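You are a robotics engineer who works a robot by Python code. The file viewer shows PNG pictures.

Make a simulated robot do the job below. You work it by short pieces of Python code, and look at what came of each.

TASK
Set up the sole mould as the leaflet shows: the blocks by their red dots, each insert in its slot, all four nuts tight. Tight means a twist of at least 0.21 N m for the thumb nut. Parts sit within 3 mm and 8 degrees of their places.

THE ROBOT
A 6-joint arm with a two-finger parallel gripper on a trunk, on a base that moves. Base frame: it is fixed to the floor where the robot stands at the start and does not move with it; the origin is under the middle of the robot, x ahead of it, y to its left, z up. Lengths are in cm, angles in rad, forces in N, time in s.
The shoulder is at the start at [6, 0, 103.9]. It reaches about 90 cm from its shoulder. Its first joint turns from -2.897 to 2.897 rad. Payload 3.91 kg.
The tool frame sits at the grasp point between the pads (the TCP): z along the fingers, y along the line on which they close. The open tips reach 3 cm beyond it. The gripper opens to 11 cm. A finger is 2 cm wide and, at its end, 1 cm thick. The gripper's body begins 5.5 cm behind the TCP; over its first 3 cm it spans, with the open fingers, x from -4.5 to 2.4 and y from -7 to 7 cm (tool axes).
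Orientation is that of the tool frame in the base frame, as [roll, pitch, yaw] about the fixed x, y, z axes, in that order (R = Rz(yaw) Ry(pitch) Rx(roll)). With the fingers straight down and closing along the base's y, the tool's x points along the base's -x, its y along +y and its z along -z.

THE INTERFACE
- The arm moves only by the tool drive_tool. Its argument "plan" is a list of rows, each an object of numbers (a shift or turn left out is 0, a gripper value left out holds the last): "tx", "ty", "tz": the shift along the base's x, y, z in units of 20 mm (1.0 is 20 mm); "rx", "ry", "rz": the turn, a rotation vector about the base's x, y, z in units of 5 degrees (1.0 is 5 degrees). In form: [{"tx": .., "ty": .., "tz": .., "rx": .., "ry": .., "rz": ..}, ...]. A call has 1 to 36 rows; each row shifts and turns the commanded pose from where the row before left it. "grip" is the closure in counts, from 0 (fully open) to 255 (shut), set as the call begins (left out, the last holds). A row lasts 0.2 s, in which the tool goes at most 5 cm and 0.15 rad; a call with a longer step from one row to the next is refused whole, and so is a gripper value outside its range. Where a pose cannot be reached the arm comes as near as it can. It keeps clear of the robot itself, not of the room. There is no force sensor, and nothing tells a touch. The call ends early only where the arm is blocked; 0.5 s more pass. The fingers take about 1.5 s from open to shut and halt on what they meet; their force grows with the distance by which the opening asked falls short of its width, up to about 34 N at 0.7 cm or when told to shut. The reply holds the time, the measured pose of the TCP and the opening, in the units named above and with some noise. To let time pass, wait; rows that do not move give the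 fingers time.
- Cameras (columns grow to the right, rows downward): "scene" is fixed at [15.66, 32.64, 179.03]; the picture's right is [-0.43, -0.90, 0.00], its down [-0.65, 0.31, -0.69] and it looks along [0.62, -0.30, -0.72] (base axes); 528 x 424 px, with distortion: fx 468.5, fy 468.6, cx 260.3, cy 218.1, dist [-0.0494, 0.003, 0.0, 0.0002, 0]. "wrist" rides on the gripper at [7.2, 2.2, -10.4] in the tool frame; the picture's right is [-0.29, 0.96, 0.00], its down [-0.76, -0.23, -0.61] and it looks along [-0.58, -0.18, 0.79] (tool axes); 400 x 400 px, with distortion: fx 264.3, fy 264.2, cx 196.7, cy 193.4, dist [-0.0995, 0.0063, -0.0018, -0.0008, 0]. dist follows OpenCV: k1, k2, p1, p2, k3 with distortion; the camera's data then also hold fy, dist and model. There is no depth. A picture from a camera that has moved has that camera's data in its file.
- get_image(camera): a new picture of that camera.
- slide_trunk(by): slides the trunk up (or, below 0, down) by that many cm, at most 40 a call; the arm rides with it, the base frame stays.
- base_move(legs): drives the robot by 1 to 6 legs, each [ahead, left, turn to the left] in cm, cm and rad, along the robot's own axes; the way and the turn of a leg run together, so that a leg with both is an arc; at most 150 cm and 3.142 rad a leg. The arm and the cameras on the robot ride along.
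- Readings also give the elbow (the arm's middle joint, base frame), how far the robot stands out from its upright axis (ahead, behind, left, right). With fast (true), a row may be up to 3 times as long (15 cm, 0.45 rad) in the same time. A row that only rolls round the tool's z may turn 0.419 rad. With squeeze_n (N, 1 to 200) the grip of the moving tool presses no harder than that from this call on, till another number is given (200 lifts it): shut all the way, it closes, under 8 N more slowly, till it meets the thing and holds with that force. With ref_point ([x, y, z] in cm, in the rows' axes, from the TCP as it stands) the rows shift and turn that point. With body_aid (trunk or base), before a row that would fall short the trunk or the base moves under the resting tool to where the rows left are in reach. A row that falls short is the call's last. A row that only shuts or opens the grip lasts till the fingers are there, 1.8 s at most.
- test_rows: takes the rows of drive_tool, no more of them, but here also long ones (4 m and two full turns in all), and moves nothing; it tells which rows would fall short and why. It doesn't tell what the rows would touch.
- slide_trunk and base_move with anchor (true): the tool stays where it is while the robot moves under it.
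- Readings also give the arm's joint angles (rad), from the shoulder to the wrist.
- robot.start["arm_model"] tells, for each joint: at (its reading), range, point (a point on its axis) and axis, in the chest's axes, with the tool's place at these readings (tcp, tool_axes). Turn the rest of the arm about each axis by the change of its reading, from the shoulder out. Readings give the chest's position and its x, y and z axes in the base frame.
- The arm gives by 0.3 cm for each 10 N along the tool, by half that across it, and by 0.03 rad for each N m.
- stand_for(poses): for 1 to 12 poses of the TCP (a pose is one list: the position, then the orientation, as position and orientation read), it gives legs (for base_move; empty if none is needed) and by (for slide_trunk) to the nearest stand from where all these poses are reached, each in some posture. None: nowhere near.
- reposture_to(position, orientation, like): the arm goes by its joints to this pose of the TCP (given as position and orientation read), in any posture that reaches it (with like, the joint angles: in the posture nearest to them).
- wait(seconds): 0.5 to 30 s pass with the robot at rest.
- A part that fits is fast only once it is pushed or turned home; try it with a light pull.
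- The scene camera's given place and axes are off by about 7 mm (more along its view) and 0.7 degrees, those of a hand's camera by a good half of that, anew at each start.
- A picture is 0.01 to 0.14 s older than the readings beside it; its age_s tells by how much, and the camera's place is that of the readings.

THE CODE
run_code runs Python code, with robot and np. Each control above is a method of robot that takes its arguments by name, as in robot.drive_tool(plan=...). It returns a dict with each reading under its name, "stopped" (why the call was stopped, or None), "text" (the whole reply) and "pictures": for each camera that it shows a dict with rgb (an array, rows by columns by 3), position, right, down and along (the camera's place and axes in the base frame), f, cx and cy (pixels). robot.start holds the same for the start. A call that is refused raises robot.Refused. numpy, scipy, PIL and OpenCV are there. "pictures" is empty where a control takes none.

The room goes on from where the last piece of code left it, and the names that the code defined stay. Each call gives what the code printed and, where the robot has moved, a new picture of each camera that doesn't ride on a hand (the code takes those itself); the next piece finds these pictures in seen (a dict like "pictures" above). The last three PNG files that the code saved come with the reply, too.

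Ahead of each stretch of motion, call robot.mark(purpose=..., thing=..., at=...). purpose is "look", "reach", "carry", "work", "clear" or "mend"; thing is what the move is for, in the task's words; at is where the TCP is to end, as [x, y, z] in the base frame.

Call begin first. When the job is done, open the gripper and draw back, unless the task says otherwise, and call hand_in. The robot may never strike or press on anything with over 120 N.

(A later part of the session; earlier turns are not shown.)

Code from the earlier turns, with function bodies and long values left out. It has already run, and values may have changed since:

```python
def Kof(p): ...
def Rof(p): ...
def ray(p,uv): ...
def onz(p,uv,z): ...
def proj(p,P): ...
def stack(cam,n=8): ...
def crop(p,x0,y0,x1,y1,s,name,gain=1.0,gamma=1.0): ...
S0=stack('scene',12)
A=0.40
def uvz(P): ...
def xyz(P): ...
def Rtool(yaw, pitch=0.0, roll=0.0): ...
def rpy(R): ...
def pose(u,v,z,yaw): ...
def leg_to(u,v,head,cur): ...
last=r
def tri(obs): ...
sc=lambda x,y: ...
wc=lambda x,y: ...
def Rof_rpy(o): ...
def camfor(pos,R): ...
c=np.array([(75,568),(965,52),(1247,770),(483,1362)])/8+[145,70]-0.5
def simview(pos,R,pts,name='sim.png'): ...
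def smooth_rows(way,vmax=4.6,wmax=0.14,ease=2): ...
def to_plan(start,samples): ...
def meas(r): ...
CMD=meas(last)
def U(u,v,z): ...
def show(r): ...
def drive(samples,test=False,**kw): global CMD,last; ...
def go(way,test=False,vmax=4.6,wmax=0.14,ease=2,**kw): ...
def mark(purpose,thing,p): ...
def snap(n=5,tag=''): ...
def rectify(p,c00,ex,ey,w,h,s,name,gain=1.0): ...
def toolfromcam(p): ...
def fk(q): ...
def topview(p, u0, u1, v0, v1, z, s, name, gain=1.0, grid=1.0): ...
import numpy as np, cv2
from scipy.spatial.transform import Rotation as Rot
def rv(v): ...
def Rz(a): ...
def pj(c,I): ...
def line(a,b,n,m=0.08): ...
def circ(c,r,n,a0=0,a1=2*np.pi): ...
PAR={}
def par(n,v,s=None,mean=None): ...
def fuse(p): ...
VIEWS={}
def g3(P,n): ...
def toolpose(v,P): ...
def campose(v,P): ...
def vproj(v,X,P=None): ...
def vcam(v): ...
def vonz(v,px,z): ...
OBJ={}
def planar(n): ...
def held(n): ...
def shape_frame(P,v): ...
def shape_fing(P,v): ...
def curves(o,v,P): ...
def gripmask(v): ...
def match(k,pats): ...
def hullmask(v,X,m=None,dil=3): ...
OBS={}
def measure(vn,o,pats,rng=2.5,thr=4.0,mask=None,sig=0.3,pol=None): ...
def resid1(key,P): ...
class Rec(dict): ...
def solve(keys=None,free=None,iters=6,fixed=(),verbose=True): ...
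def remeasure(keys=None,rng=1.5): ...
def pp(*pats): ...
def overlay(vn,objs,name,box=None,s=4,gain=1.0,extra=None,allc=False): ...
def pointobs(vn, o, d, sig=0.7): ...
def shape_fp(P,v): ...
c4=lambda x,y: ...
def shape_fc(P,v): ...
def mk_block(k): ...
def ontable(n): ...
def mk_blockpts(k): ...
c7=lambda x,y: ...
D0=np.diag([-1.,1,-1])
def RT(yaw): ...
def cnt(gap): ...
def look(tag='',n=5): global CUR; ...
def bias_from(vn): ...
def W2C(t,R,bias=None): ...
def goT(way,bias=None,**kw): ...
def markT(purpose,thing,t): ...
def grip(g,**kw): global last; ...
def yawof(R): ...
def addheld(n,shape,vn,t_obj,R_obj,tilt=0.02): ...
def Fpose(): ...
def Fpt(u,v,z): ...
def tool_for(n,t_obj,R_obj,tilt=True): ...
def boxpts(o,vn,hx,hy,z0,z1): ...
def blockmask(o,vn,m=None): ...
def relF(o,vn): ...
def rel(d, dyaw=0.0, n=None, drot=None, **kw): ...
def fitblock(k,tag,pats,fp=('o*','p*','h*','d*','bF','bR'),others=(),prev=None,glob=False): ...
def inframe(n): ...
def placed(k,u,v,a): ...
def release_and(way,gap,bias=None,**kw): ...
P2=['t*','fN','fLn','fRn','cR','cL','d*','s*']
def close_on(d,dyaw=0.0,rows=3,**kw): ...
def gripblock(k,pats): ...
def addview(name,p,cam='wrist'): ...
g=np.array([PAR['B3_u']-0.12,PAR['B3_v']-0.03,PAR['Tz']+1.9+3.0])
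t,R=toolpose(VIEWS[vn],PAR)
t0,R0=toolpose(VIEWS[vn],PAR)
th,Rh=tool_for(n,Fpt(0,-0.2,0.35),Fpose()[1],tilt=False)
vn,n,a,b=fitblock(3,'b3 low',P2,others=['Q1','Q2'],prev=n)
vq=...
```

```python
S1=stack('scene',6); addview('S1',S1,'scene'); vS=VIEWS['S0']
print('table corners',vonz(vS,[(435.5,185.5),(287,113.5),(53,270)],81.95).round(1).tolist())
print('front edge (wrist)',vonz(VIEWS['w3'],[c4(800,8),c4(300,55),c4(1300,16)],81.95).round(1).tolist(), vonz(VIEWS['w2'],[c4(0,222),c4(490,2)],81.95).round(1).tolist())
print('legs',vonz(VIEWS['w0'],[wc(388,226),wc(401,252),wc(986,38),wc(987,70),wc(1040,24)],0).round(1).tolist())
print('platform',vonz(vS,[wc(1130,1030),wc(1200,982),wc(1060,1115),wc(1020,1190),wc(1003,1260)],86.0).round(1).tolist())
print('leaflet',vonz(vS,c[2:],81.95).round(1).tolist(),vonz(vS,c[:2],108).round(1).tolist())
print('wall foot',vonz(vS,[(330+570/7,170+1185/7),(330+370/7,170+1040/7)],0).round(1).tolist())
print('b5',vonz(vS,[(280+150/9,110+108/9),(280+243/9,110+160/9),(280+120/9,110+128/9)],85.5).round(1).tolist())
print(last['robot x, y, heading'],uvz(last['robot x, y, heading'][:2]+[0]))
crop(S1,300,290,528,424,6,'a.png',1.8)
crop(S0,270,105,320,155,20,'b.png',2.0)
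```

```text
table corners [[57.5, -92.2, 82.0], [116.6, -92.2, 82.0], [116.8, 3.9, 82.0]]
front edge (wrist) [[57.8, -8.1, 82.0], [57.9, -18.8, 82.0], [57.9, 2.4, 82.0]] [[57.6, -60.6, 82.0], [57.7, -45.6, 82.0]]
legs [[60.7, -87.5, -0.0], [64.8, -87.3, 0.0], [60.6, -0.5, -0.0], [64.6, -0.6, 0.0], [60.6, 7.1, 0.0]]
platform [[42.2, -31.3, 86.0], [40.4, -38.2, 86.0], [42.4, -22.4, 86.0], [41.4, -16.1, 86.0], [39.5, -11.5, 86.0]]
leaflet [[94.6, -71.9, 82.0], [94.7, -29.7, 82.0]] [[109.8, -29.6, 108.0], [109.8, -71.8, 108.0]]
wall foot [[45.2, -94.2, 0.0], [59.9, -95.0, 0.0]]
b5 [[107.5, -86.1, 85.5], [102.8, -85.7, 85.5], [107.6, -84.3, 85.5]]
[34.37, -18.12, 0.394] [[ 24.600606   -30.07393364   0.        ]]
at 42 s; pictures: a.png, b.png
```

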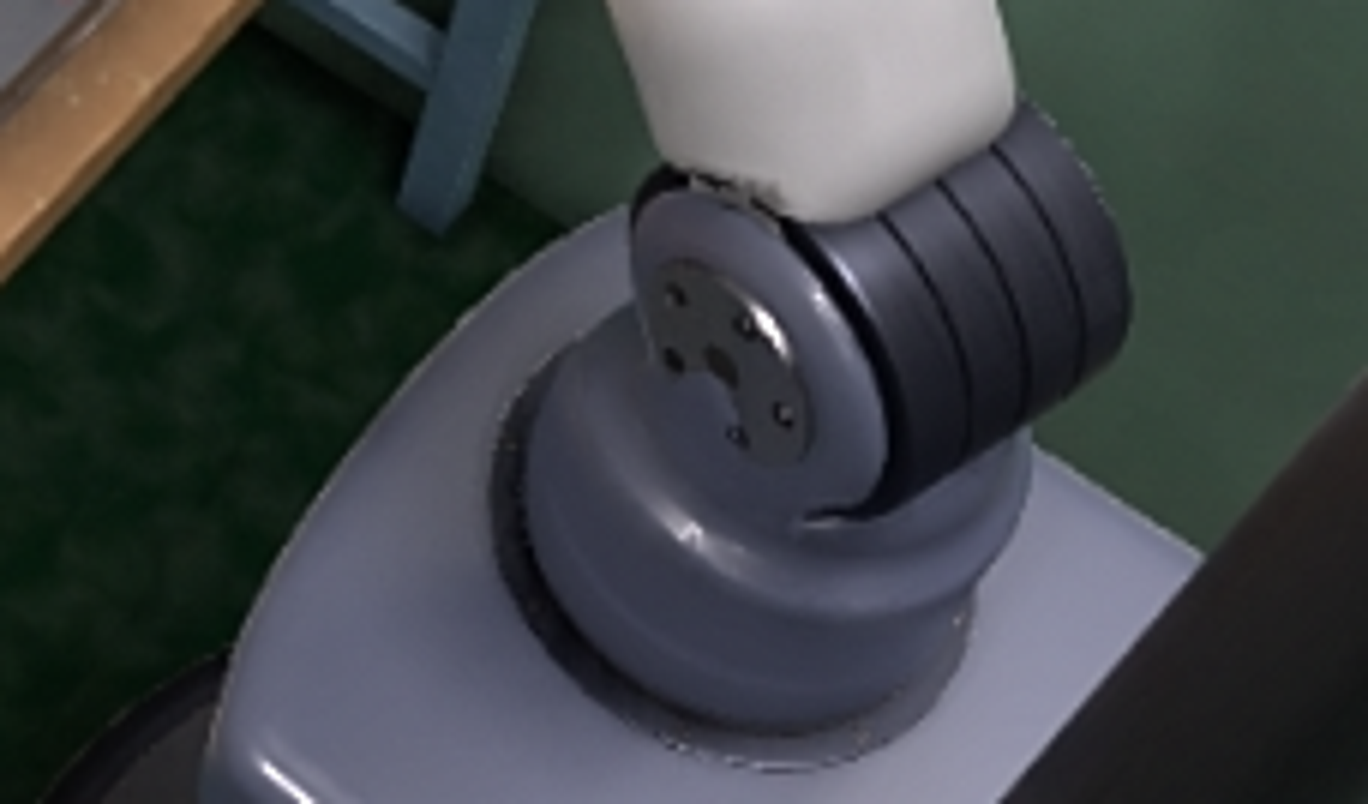

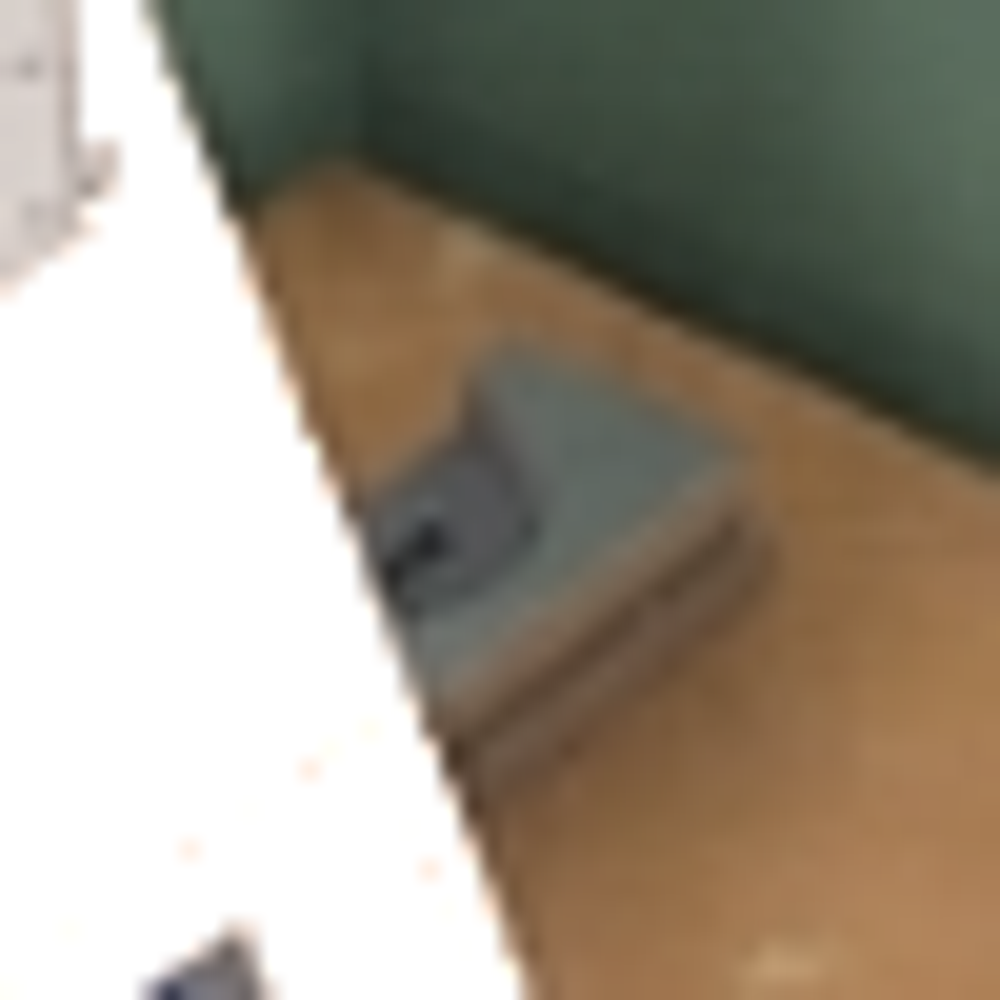

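```python
t0,R0=toolpose(VIEWS[vq],PAR)
markT('reach','block 4 (four red dots)',[105.4,-6.0,87])
goT([(t0+[0,0,3.0],R0),(t0+[1.5,3,6.0],R0),(np.array([91.5,-6.0,96.5]),RT(0))],vmax=4.6)
vA=look('bars from left')
def basemove(u,v,head,**kw):
    global CMD,last
    cur=last['robot x, y, heading']; L=leg_to(u,v,head,cur)
    r=robot.base_move(legs=[L],**kw); new=r['robot x, y, heading']; last=r
    if not kw.get('anchor'):
        dR=Rz(new[2]-cur[2]); pred=np.array([new[0],new[1],0])+dR@(CMD[0]-[cur[0],cur[1],0]); predR=dR@CMD[1]
        q=robot.get_image(camera='wrist')['pictures']['wrist']; a_,Ra=toolfromcam(q); b_,Rb=meas(r)
        m=(a_+b_)/2; print('pred-meas',uvz(pred-m).round(2),Rot.from_matrix(predR@Rb.T).as_rotvec().round(4))
        yaw=0.5*(Rot.from_matrix(Ra@predR.T).as_rotvec()[2]+Rot.from_matrix(Rb@predR.T).as_rotvec()[2])
        CMD=(np.array([m[0],m[1],pred[2]]),Rz(yaw)@predR)
    print('leg',np.round(L,2),'base',uvz(list(new[:2])+[0]).round(2),new[2]); show(r)
    if r['stopped']: print(r['text'])
    return r
r=basemove(36.8,-29.5,A)
vn=look('b4 high')
overlay(vA,['B4'],'a.png',s=3); overlay(vn,['B4'],'b.png',s=4)
```

```text
t 45.2 uvz [91.6  -5.9  96.34] err [ 0.16  0.04 -0.08] rot err [-0.0016  0.006  -0.0029] gap 7.25 q [-0.38, 1.15, 0.0, 0.466, 0.0, 1.525, 0.375] stopped None
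pred-meas [[ 0.18 -0.1  -0.13]] [ 0.0023 -0.0012 -0.0001]
leg [1.22e+01 6.10e-01 1.00e-02] base [[ 37.01 -29.38   0.  ]] 0.4
t 46.5 uvz [103.44  -4.75  96.54] err [-0.09  0.    0.12] rot err [-0.0016  0.002  -0.0007] gap 7.25 q [-0.382, 1.145, 0.0, 0.475, 0.0, 1.522, 0.375] stopped None
at 47 s; pictures: scene, a.png, b.png
```

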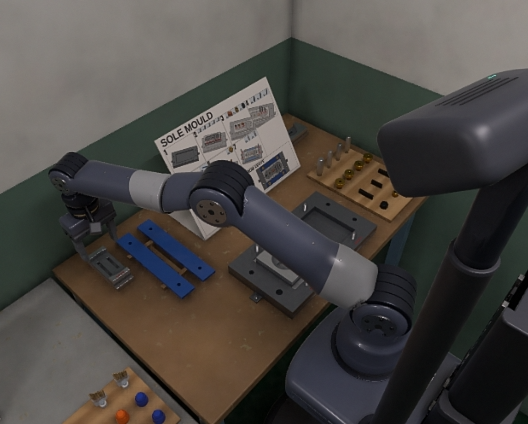

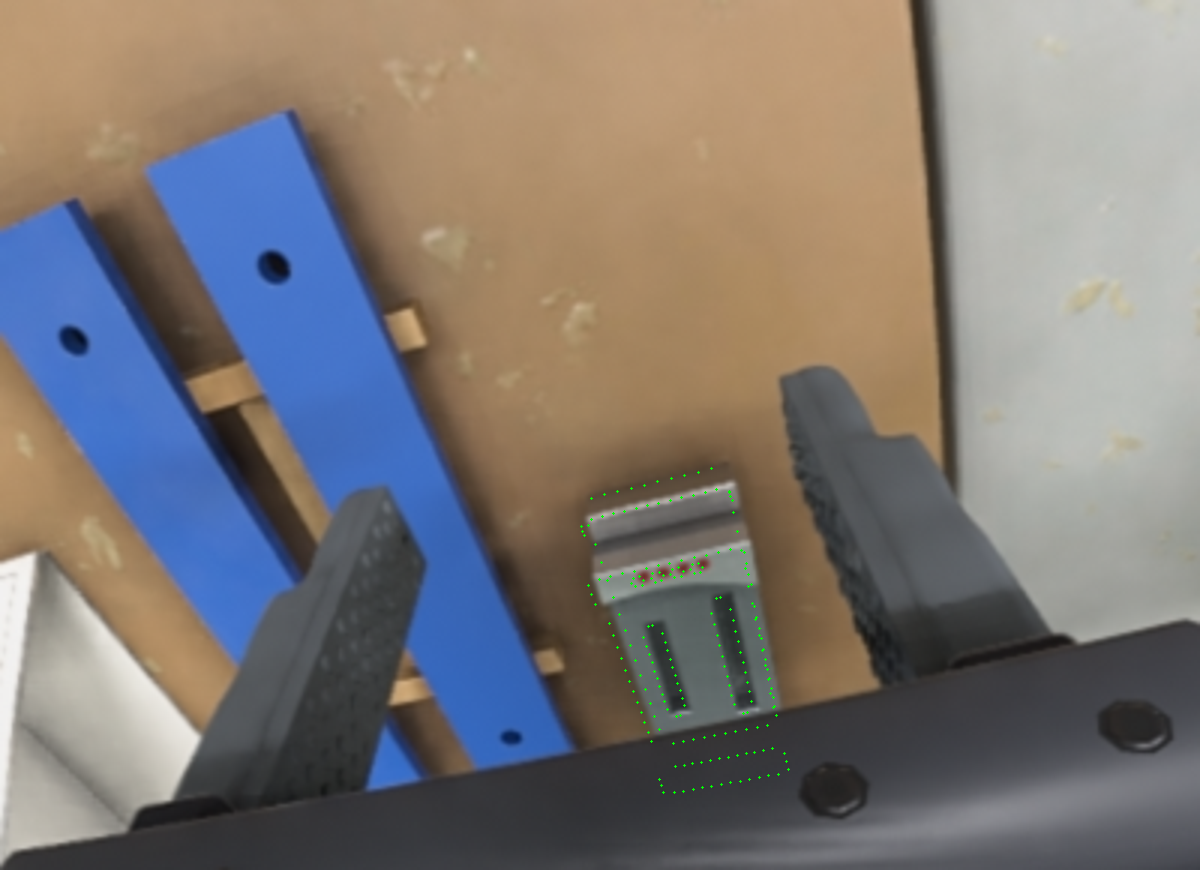

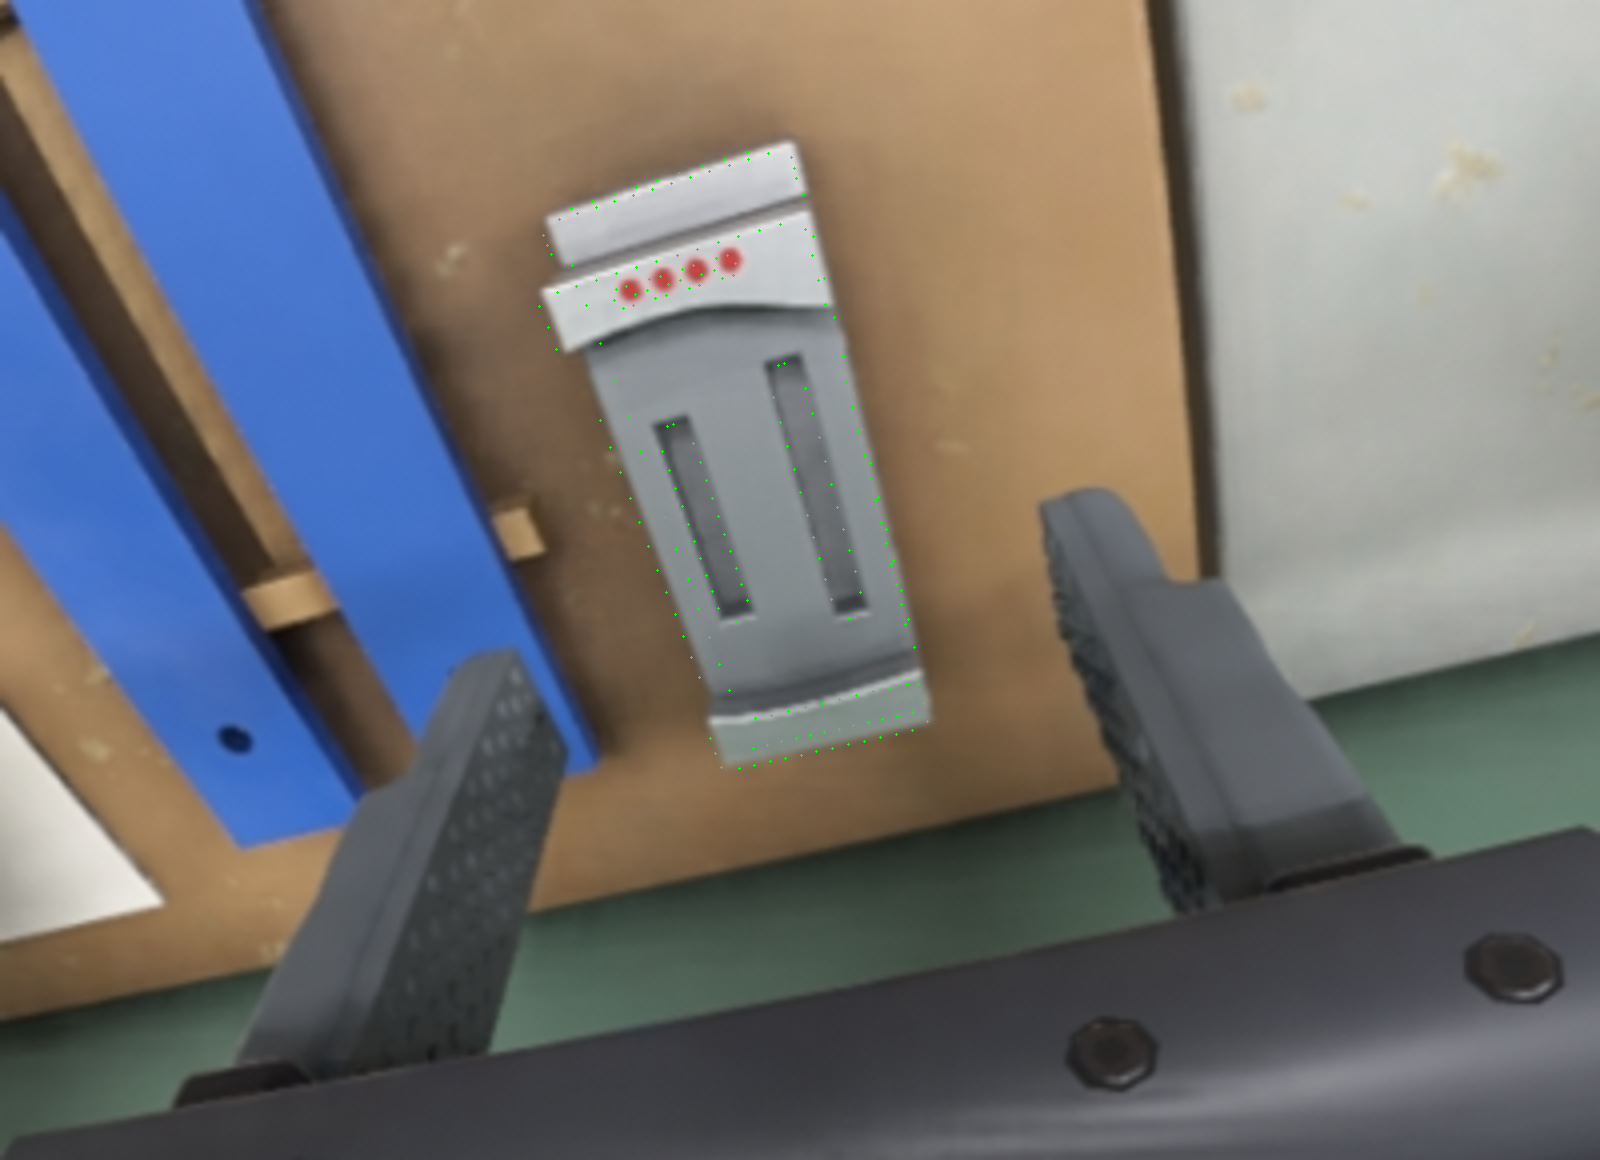

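```python
measure(vn,'B4',P2,rng=3); measure(vA,'B4',['tN','fN','tLn','tRn','cL','cR','d*'],rng=3)
keys=[(vn,'B4'),(vA,'B4')]; fr=['B4*','S*',vn+'_*',vA+'_*']
solve(keys,free=fr,verbose=False); remeasure(keys,1.5); solve(keys,free=fr); pp('B4*','S*')
b0=bias_from(vn); print(b0[0],Rot.from_matrix(b0[1]).as_rotvec())
g=np.array([PAR['B4_u']-0.05,PAR['B4_v'],PAR['Tz']+1.95+3.0]); a=PAR['B4_a']
goT([(g+[0,0,4.5],RT(a)),(g,RT(a))],bias=b0,vmax=3.0,test=True)
goT([(g+[0,0,4.5],RT(a)),(g,RT(a))],bias=b0,vmax=3.0)
vn=look('b4 at grasp')
measure(vn,'B4',P2,rng=3); keys.append((vn,'B4')); fr.append(vn+'_*')
solve(keys,free=fr,verbose=False); remeasure(keys,1.2); solve(keys,free=fr); pp('B4*','S*')
t,R=toolpose(VIEWS[vn],PAR); print(t,Rot.from_matrix(R@D0).as_rotvec(),'tip above table',t[2]-3-PAR['Tz'])
overlay(vn,['B4'],'a.png',s=3)
```

```text
w21/B4 n151 med0.08  w20/B4 n73 med0.22
S1a=3.044(0.014) S2a=2.436(0.014) S3a=1.85(0) Sb=0.4195(0.0044) S1u=-0.03903(0.015) S2u=-0.02964(0.015) S3u=0(0) S1v=1.302(0.0076) S2v=-1.295(0.0076) S3v=1.1(0) B4_u=105.340(0.039) B4_v=-5.864(0.039) B4_a=-0.0176(0.0015)
[-0.02182624  0.04322582  0.15351091] [-0.0009759   0.00274138 -0.00010029]
6 every row is in reach
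t 48.2 uvz [105.53  -6.    86.86] err [ 0.22 -0.09  0.11] rot err [-0.0016  0.0037  0.0031] gap 7.25 q [-0.354, 1.295, 0.0, 0.466, 0.002, 1.379, 0.372] stopped None
w21/B4 n151 med0.11  w20/B4 n73 med0.22  w22/B4 n135 med0.12
S1a=3.047(0.0084) S2a=2.446(0.0085) S3a=1.85(0) Sb=0.4162(0.0025) S1u=-0.03777(0.0094) S2u=-0.03858(0.0095) S3u=0(0) S1v=1.315(0.0043) S2v=-1.285(0.0044) S3v=1.1(0) B4_u=105.374(0.031) B4_v=-5.878(0.031) B4_a=-0.01762(0.0011)
[105.48334025  -5.95690085  86.89855889] [-9.28920336e-05  1.52549890e-05 -1.55788159e-02] tip above table 1.948479935643519
at 48 s; pictures: scene, a.png
```

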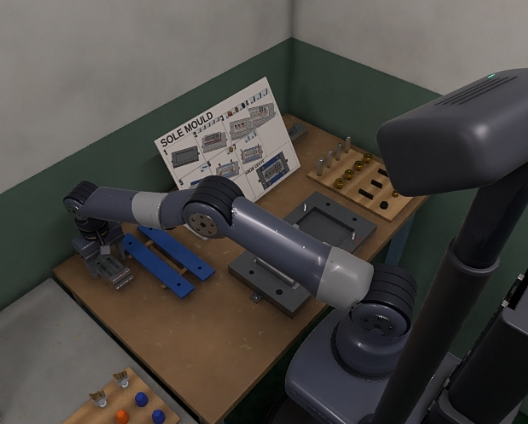

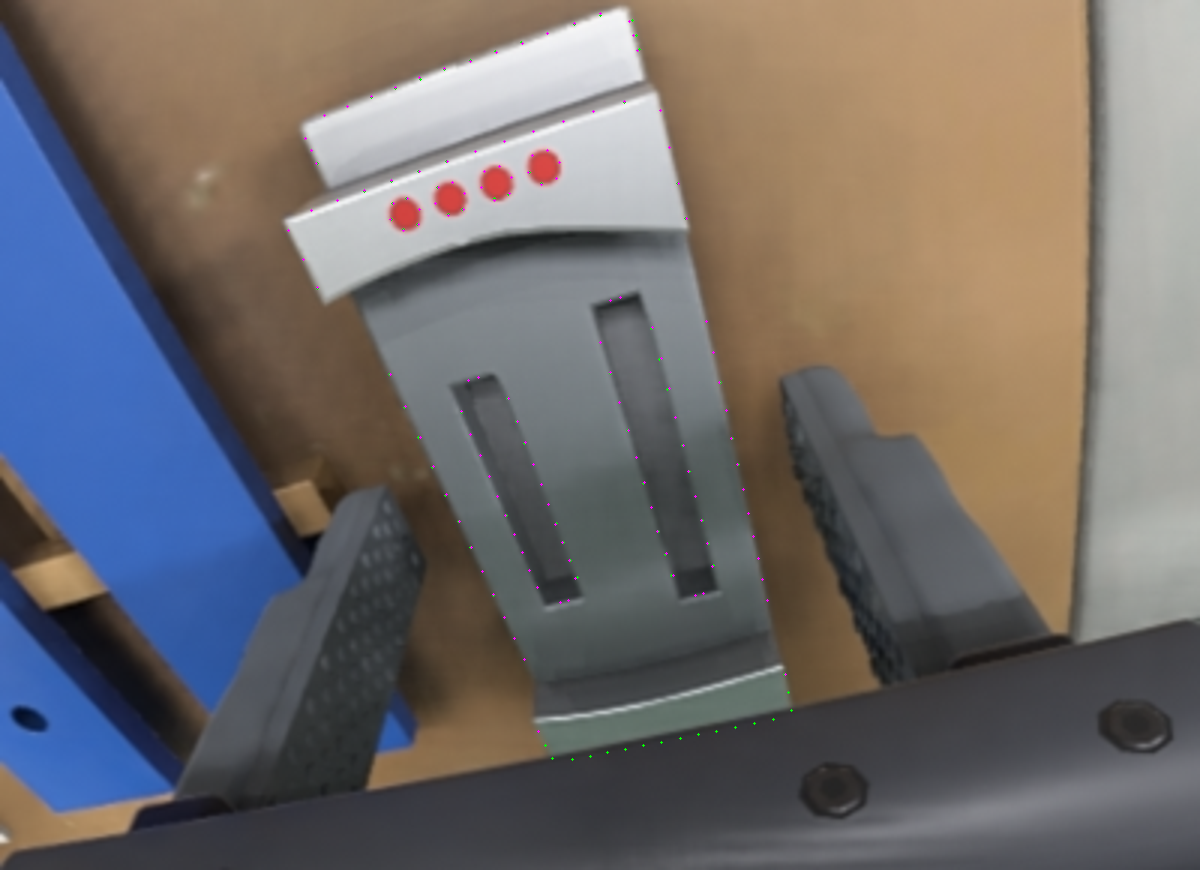

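```python
r=close_on([-0.13,0.06,0.0],dyaw=-0.001)
vn,n=gripblock(4,P2)
t0,R0=toolpose(VIEWS[vn],PAR)
BIAS=[np.array([0.1,-0.03,0.1]),rv([-0.001,0.004,0.0])]
th,Rh=tool_for(n,Fpt(0,-5.4,0.38),Fpose()[1],tilt=False)
markT('carry','block 4 (four red dots)',tool_for(n,Fpt(0,-5.15,-1.0),Fpose()[1])[0])
if last['finger_gap']>4.8:
    way=[(t0+[0,0,4.5],R0),(np.array([t0[0]-4,t0[1]-2,94.6]),R0),(np.array([80,-27,95.0]),Rh),(np.array([th[0]+0.5,th[1]+1.5,94.6]),Rh),(np.array([th[0],th[1]-0.25,93.4]),Rh),(th,Rh)]
    goT(way,vmax=4.0,test=True); goT(way,vmax=4.0)
    vn,n,a,b=fitblock(4,'b4 hover',P2,others=['Q1','Q2','Q3'],prev=n)
    measure(vn,'Q3',['tN','fN','d*','s*','tF'],rng=2,mask=blockmask(n,vn)); solve([(vn,'Q3')],free=['Q3*']); pp('Q3*',vn+'*')
    overlay(vn,[n,'F','Q3'],'a.png',s=3)
```

```text
t 49.2 uvz [105.35  -5.81  86.8 ] err [0.17 0.03 0.05] rot err [-0.0015  0.0047  0.0041] gap 5.13 q [-0.354, 1.295, 0.0, 0.468, 0.0, 1.381, 0.374] stopped None
w23/K4_w23 n119 med0.13
K4_w23 in hand [-4.000e-03 -5.000e-03  4.912e+00] [ 0.002  -0.0011 -0.0013]
19 every row is in reach
t 54.2 uvz [ 71.62 -49.56  90.35] err [0.02 0.1  0.04] rot err [-0.0004  0.005   0.0041] gap 5.13 q [0.618, 0.489, 0.0, 1.904, -0.003, 0.749, -0.616] stopped None
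w24/K4_w24 n118 med0.15  w24/F n62 med0.09
K4_w24 in hand [-0.034 -0.009  4.916] [ 0.0019 -0.0052 -0.0008] | rel frame [-0.066 -5.393  0.34 ] [ 0.0015 -0.0033  0.0037]
w24/Q3 n45 med0.07
Q3_u=0.04741(0.0026) Q3_v=0.05393(0.0066) Q3_a=-0.003182(0.0014) w24_tx=-0.04058(0.012) w24_rx=-0.0005969(0.0013) w24_ty=-0.06072(0.012) w24_ry=8.501e-05(0.0012) w24_tz=-0.002936(0.02) w24_rz=-0.0006651(0.00082)
at 54 s; pictures: scene, a.png
```

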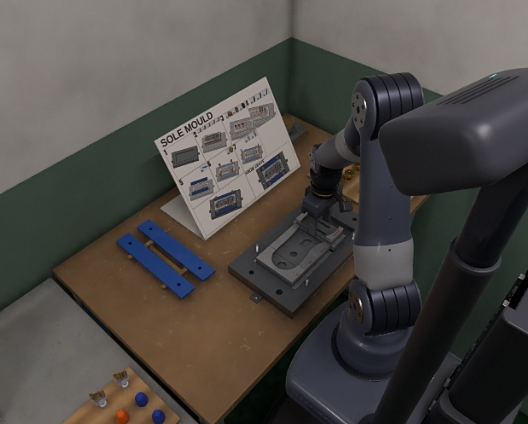

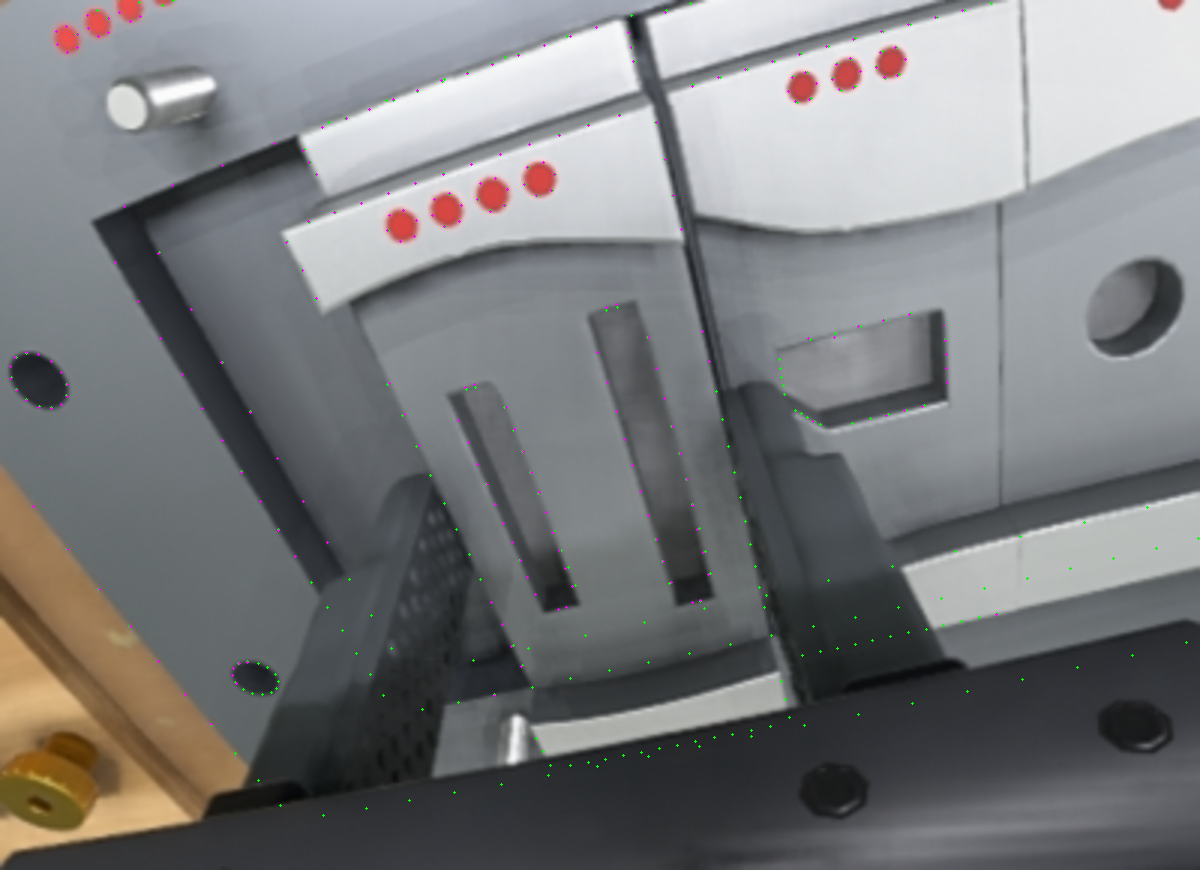

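```python
r=rel([(0.04,0.14,-0.25,2),(0,0.05,-0.45,2),(0,0.17,-0.55,2)],dyaw=-0.0035)
vn,n,a,b=fitblock(4,'b4 low',P2,others=['Q1','Q2','Q3'],prev=n)
if a[2]<-0.7 and abs(b[1])<0.02:
    placed(4,a[0],a[1],0)
    markT('clear','block 4 (four red dots)',toolpose(VIEWS[vn],PAR)[0]+[0,0,5])
    r=drive([CMD],grip=cnt(7.2))
    vq=look('b4 released')
    m=None
    for o in ('Q1','Q2','Q3','Q4'): m=blockmask(o,vq,m)
    measure(vq,'Q3',['tN','fN','d*','tF'],rng=2); measure(vq,'F',['o*','p*','h*','d*','bF','bR'],rng=2,mask=m); measure(vq,'Q4',['tN','tR*','fN','fRn','cR','d*','s*'],rng=3)
    keys=[(vq,o) for o in ('F','Q3','Q4')]
    par('Q3_v',PAR['Q3_v'],0.2); OBS.pop(('w19','Q3')); OBS.pop(('w24','Q3'))
    solve(keys,free=[vq+'_*','Q3*','Q4*'],verbose=False); remeasure(keys,1.2); solve(keys,free=[vq+'_*','Q3*','Q4*']); pp('Q*')
    overlay(vq,['F','Q3','Q4'],'a.png',s=3)
else: overlay(vn,[n,'F'],'a.png',s=3)
```

```text
t 55.9 uvz [ 71.72 -49.3   89.15] err [ 0.08 -0.    0.09] rot err [-0.0046  0.006   0.0006] gap 5.13 q [0.609, 0.518, 0.0, 1.911, -0.003, 0.71, -0.599] stopped None
w25/K4_w25 n119 med0.19  w25/F n54 med0.10
K4_w25 in hand [0.016 0.02  4.887] [ 0.0127  0.0053 -0.0047] | rel frame [ 0.053 -5.069 -0.878] [ 0.0107  0.0079 -0.0072]
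t 57.1 uvz [ 71.7  -49.24  89.15] err [0.05 0.06 0.09] rot err [-0.0046  0.006   0.0006] gap 7.21 q [0.607, 0.518, 0.0, 1.913, -0.003, 0.71, -0.599] stopped None
w26/F n46 med0.07  w26/Q3 n27 med0.08  w26/Q4 n116 med0.15
Q1_u=0.01673(0.0092) Q1_v=10.532(0.012) Q1_a=0.0007184(0.00058) Q2_u=0.03732(0.011) Q2_v=5.252(0.017) Q2_a=-0.003607(0.0025) Q3_u=0.03359(0.013) Q3_v=0.1788(0.02) Q3_a=0.004287(0.003) Q4_u=0.0597(0.0081) Q4_v=-5.117(0.01) Q4_a=-0.001597(0.0011)
at 57 s; pictures: scene, a.png
```

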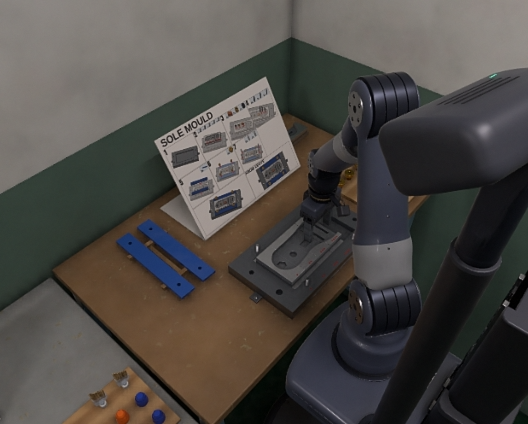

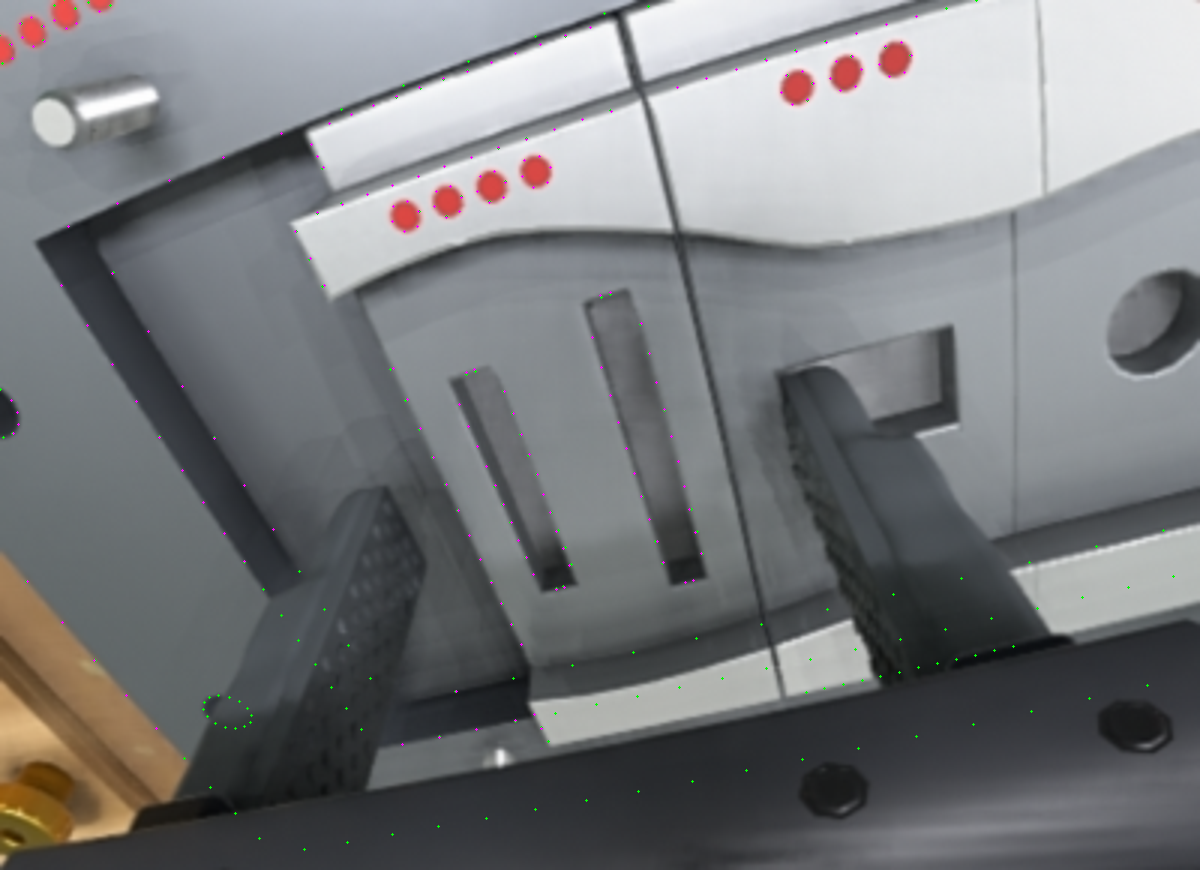

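```python
par('Q2_v',5.35,0.15); par('Q1_v',10.53,0.1)
for k in [k for k in OBS if k[1] in ('Q1','Q2','Q3')]:
    if k!=('w26','Q3'): OBS.pop(k)
t0,R0=toolpose(VIEWS[vq],PAR)
markT('reach','block 5 (five red dots)',[105.2,-80.2,87])
way=[(t0+[0,0,3.5],R0),(t0+[3,0,8.0],RT(0.3)),(np.array([89.5,-46.5,100]),RT(np.pi/2-0.05))]
goT(way,test=True); goT(way)
r=basemove(36.8,-60.3,A)
vn=look('near b5')
par('B5_u',105.2); par('B5_v',-80.2); par('B5_a',-np.pi/2-0.05)
overlay(vn,['B5'],'a.png',s=3)
```

```text
14 every row is in reach
t 60.2 uvz [ 89.44 -46.36  99.61] err [ 0.04  0.11 -0.29] rot err [-0.0013 -0.0016  0.0028] gap 7.22 q [0.356, 0.632, 0.0, 1.302, 0.002, 1.201, -1.876] stopped None
pred-meas [[ 0.13 -0.28  0.11]] [0.0005 0.0051 0.0002]
leg [ -0.23 -30.91   0.  ] base [[ 37.11 -60.39   0.  ]] 0.401
t 62.4 uvz [ 89.34 -77.03  99.77] err [-0.03  0.11 -0.13] rot err [-0.0024 -0.0045 -0.0001] gap 7.22 q [0.356, 0.632, 0.0, 1.304, 0.003, 1.199, -1.874] stopped None
at 62 s; pictures: scene, a.png
```

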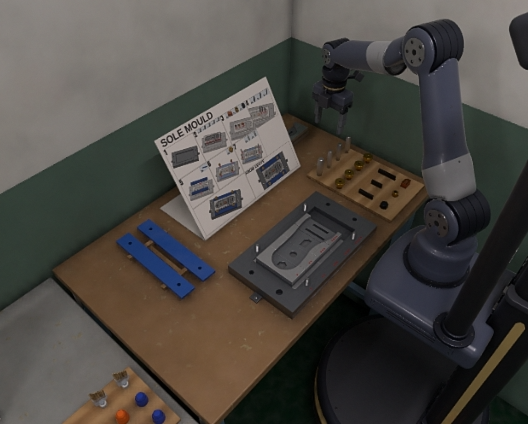

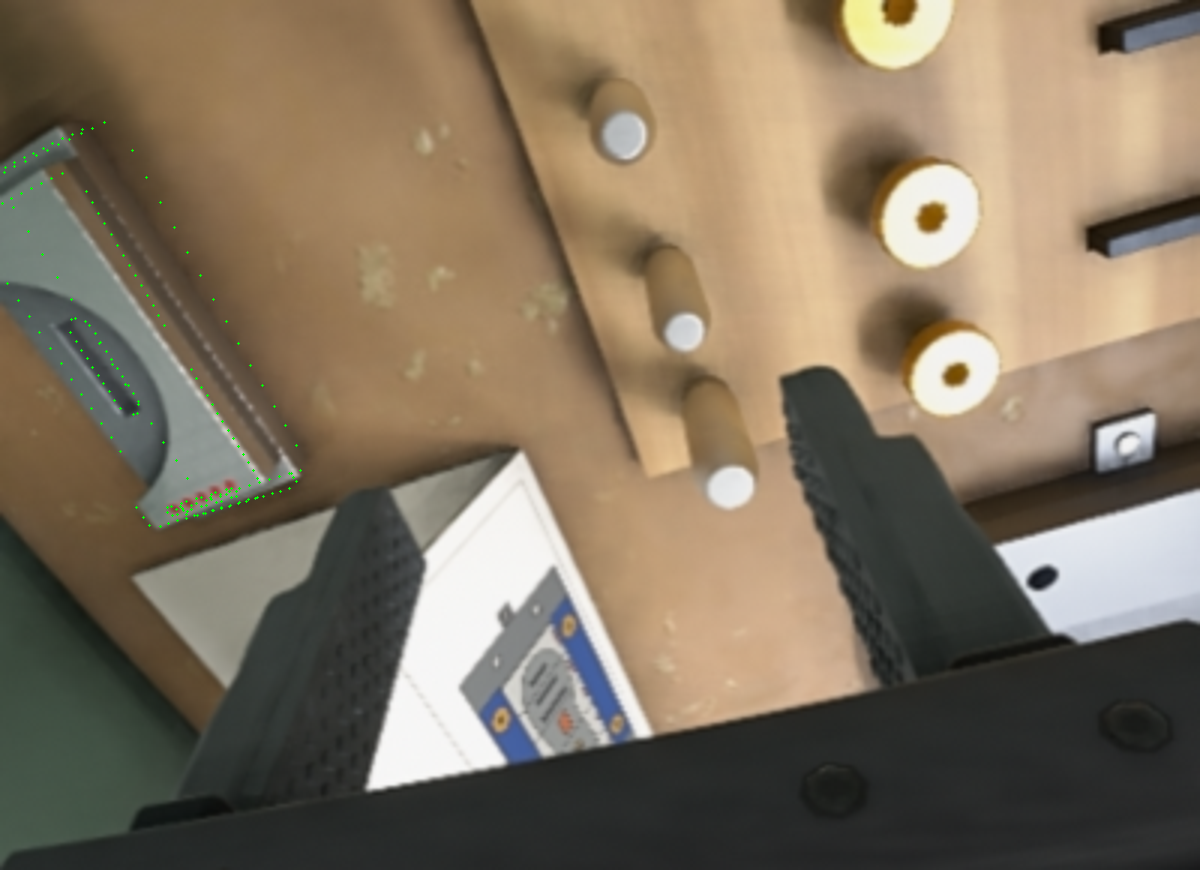

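```python
c3=lambda x,y:(x/3-.5,y/3-.5)
pointobs(vn,'B5p',dict(tFR=c3(45,170),tNR=c3(262,484),tNL=c3(160,527),fFR=c3(60,127),fNR=c3(298,475)),sig=1.0)
solve([(vn,'B5p')],free=['B5*']); OBS.pop((vn,'B5p')); pp('B5*')
measure(vn,'B5',['tR*','tF','fF','tN','cL','sS30','sS32','d*'],rng=2)
keys=[(vn,'B5')]; solve(keys,free=['B5*','S3v']); remeasure(keys,1.2); solve(keys,free=['B5*','S3v']); pp('B5*','S3*')
print('leaflet foot',vonz(VIEWS[vn],[c3(523,449),c3(132,577)],PAR['Tz']).round(2))
print('table back edge',vonz(VIEWS[vn],[c3(0,515),c3(195,728)],PAR['Tz']).round(2))
vP=vn
overlay(vn,['B5'],'a.png',(0,20,140,200),7,1.3)
Sx=stack('scene',6); crop(Sx,295,25,385,150,10,'b.png',2.2)
```

```text
w27/B5p n10 med0.31
B5_u=105.583(0.062) B5_v=-80.344(0.049) B5_a=-1.528(0.0093)
w27/B5 n108 med0.27
w27/B5 n105 med0.27
S3a=1.85(0) S3u=0(0) S3v=1.085(0.015) B5_u=105.507(0.006) B5_v=-80.361(0.0066) B5_a=-1.528(0.0015)
leaflet foot [[ 94.5  -71.17  81.95]
 [113.89 -71.27  81.95]]
table back edge [[117.58 -76.19  81.95]
 [117.53 -61.79  81.95]]
at 62 s; pictures: a.png, b.png
```

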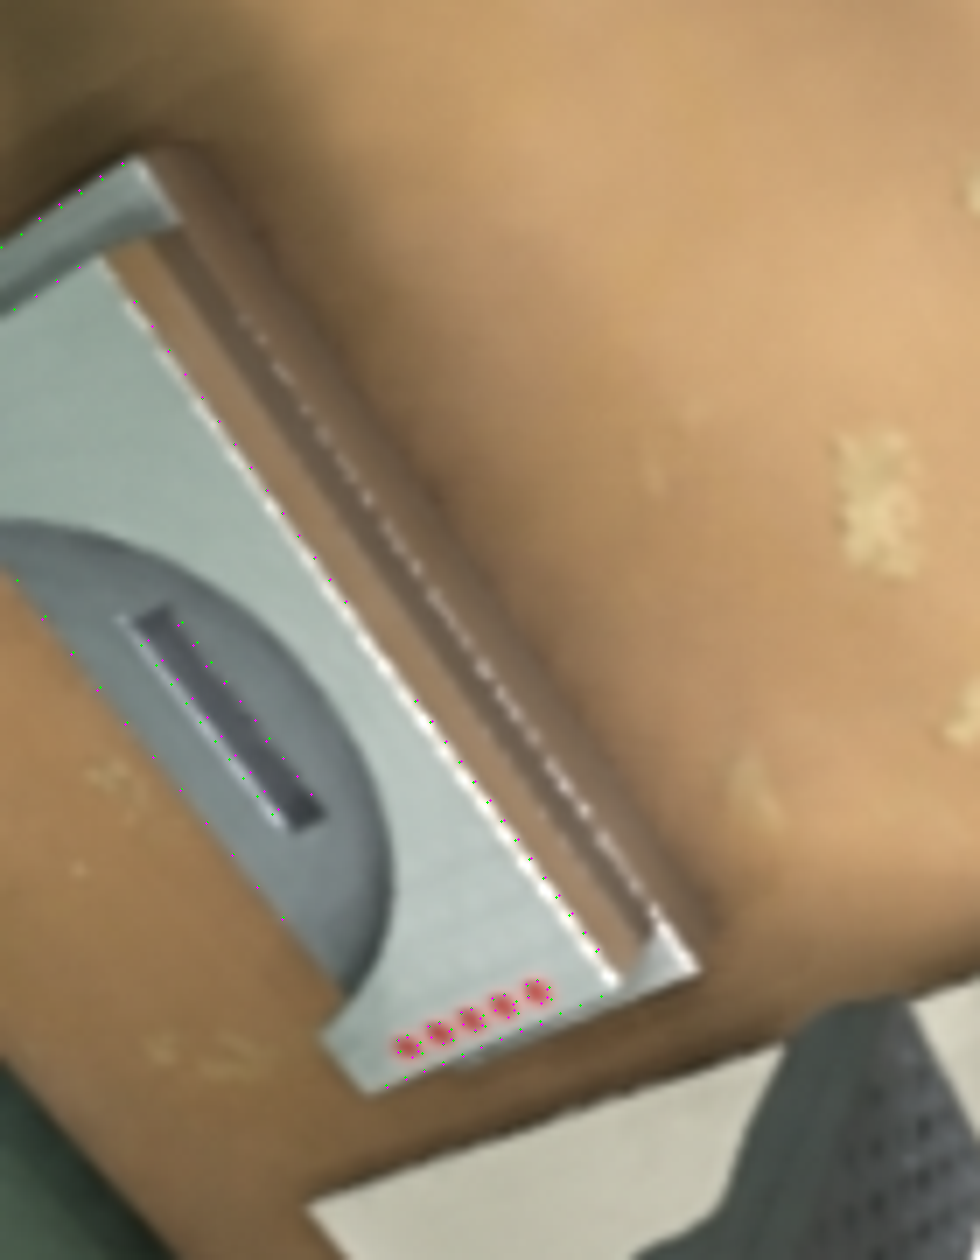

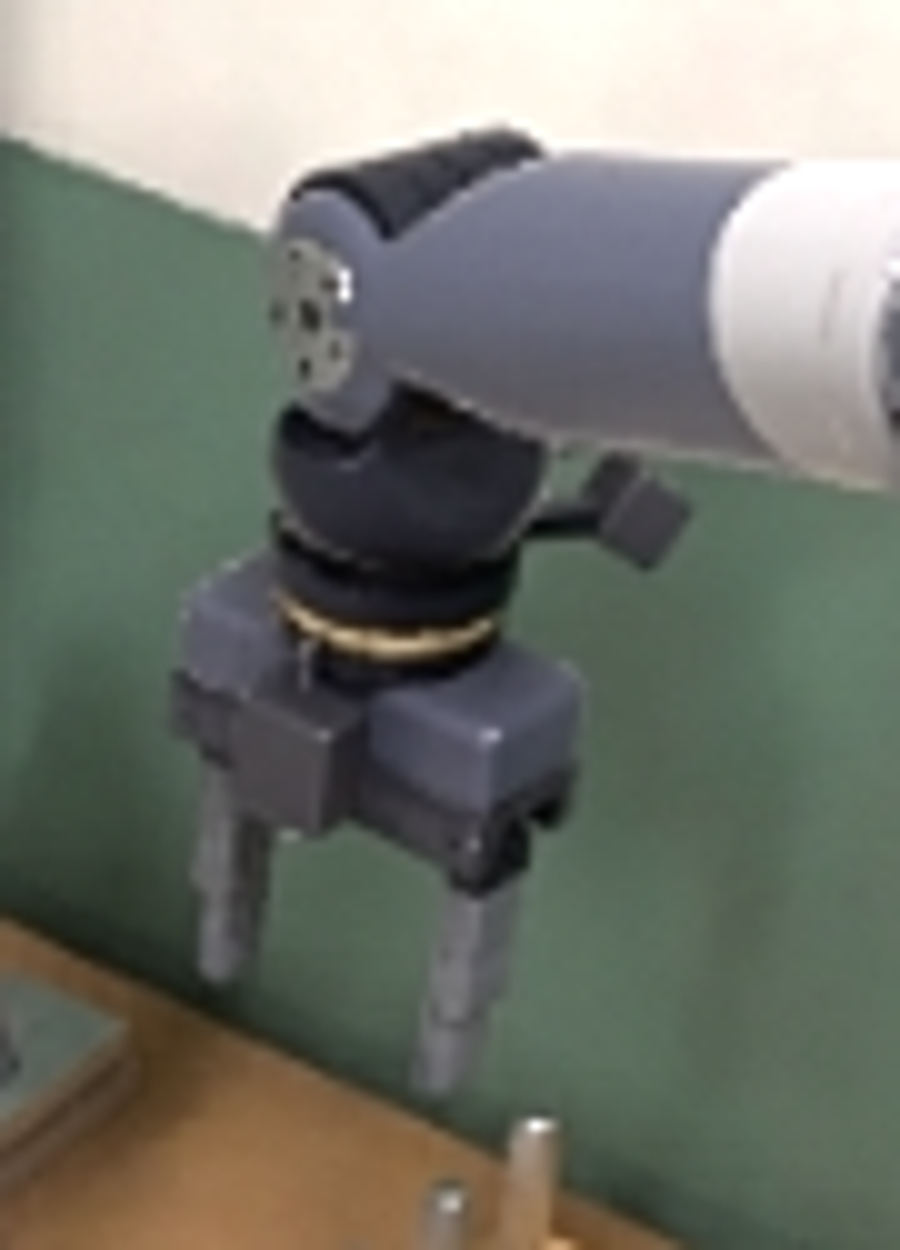

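```python
b0=bias_from(vn); print(b0[0],Rot.from_matrix(b0[1]).as_rotvec())
b0=(b0[0]*0.5+np.array([0.05,0,0.08]),b0[1])
g=np.array([PAR['B5_u'],PAR['B5_v'],PAR['Tz']+1.95+3.0]); a=PAR['B5_a']+np.pi
way=[(np.array([97,-80.4,96.5]),RT(a)),(g+[-1,0,5.5],RT(a)),(g+[0,0,3.5],RT(a)),(g,RT(a))]
goT(way,bias=b0,vmax=3.2,test=True); goT(way,bias=b0,vmax=3.2)
vn=look('b5 at grasp')
P5=['tF','tL*','tR*','fF','cL','s*']
measure(vn,'B5',P5,rng=4); keys=[(vn,'B5')]; fr=['B5*','S3*',vn+'_*']
solve(keys,free=['B5*',vn+'_*'],verbose=False); remeasure(keys,2); solve(keys,free=fr); pp('B5*','S3*')
t,R=toolpose(VIEWS[vn],PAR); print(t,Rot.from_matrix(R@D0@Rz(-a)).as_rotvec(),'tip above table',t[2]-3-PAR['Tz'])
overlay(vn,['B5'],'a.png',s=3)
```

```text
[ 0.          0.         -0.11136853] [-1.97839625e-03 -2.40644314e-03 -1.09536543e-10]
10 every row is in reach
t 65.3 uvz [105.46 -80.35  86.92] err [-0.    0.01  0.04] rot err [-0.0001 -0.0007 -0.005 ] gap 7.22 q [0.318, 1.26, 0.0, 0.539, 0.002, 1.344, -1.923] stopped None
w28/B5 n88 med0.10
S3a=1.854(0.01) S3u=-0.04878(0.013) S3v=0.979(0.0054) B5_u=105.494(0.05) B5_v=-80.338(0.05) B5_a=-1.525(0.0018)
[105.43285179 -80.39216457  86.8750269 ] [ 0.00413336  0.00257298 -0.00462754] tip above table 1.9249479475526243
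at 65 s; pictures: scene, a.png
```

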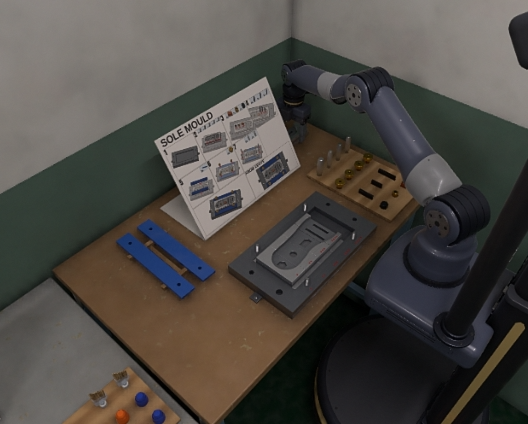

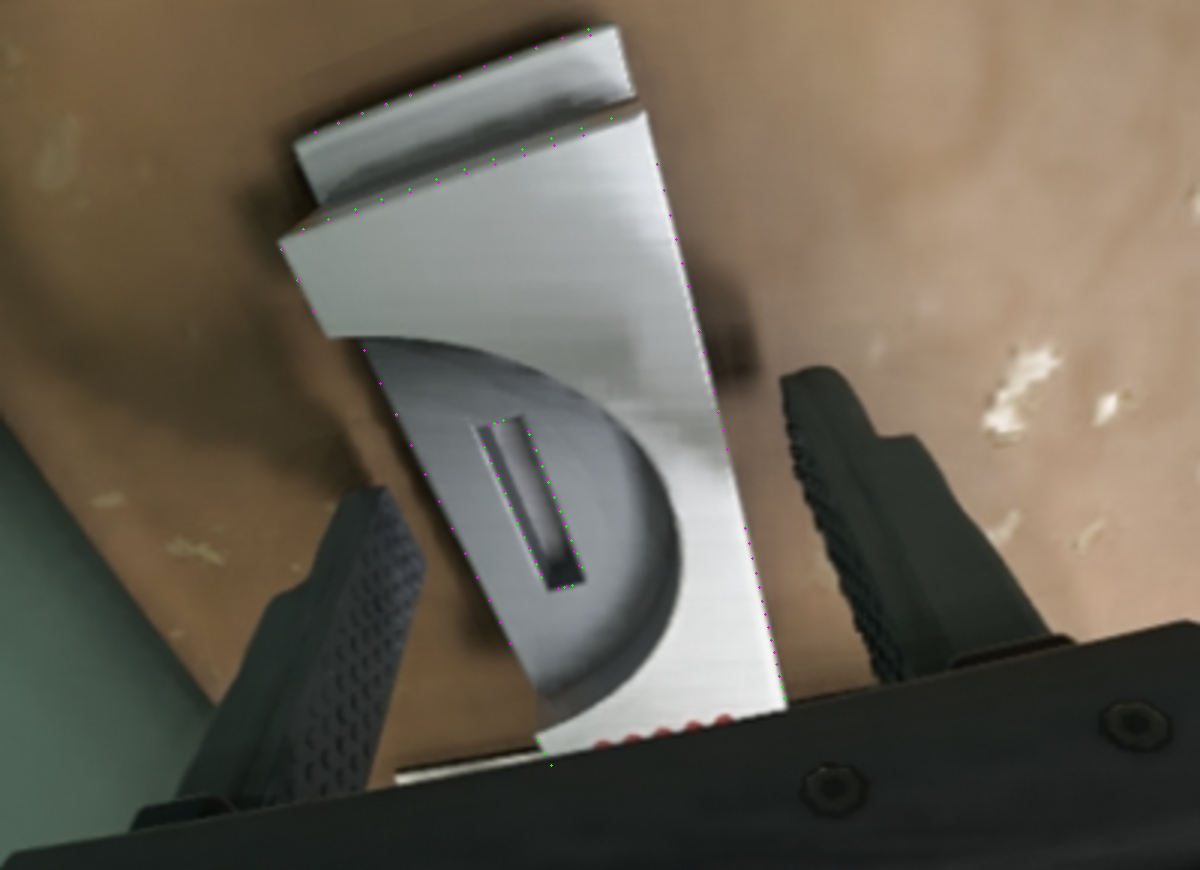

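```python
def flip(sh):
    return lambda P,v:{k:(X*[-1,-1,1],T*[-1,-1,1]) for k,(X,T) in sh(P,v).items()}
r=close_on([0.05,0.03,0.0],dyaw=0.004)
vn=look('b5 gripped'); n='K5_'+vn
tb,Rb=OBJ['B5'][1](PAR,None); addheld(n,flip(mk_block(5)),vn,tb,Rb@Rz(np.pi),tilt=0.005)
measure(vn,n,P5,rng=3); solve([(vn,n)],free=[n+'*'],verbose=False); remeasure([(vn,n)],1.2); solve([(vn,n)],free=[n+'*']); print(g3(PAR,n+'_t'),g3(PAR,n+'_r'))
t0,R0=toolpose(VIEWS[vn],PAR)
BIAS=[np.array([0.03,0.05,0.05]),rv([-0.001,0.0,0.0])]
th,Rh=tool_for(n,Fpt(0,-10.6,2.35),Fpose()[1]@Rz(np.pi),tilt=False)
markT('carry','block 5 (five red dots)',tool_for(n,Fpt(0,-10.4,-1.0),Fpose()[1]@Rz(np.pi))[0])
way=[(t0+[0,0,6],R0),(t0+[-4,0,10.3],R0),(np.array([88,-78,97.5]),RT(1.85)),(np.array([th[0]+1,th[1]-3,96.5]),RT(3.05)),(th+[0,0,2.0],Rh),(th,Rh)]
goT(way,vmax=4.0,test=True)
```

```text
t 67.0 uvz [105.36 -80.18  86.74] err [-0.14  0.15 -0.14] rot err [-0.0011  0.0012  0.003 ] gap 5.13 q [0.316, 1.26, 0.0, 0.538, 0.002, 1.346, -1.932] stopped None
w29/K5_w29 n66 med0.22
[ 0.04076161 -0.02668906  4.89781415] [-0.00612724 -0.01604945  0.00474251]
19 every row is in reach
at 67 s; pictures: scene
```

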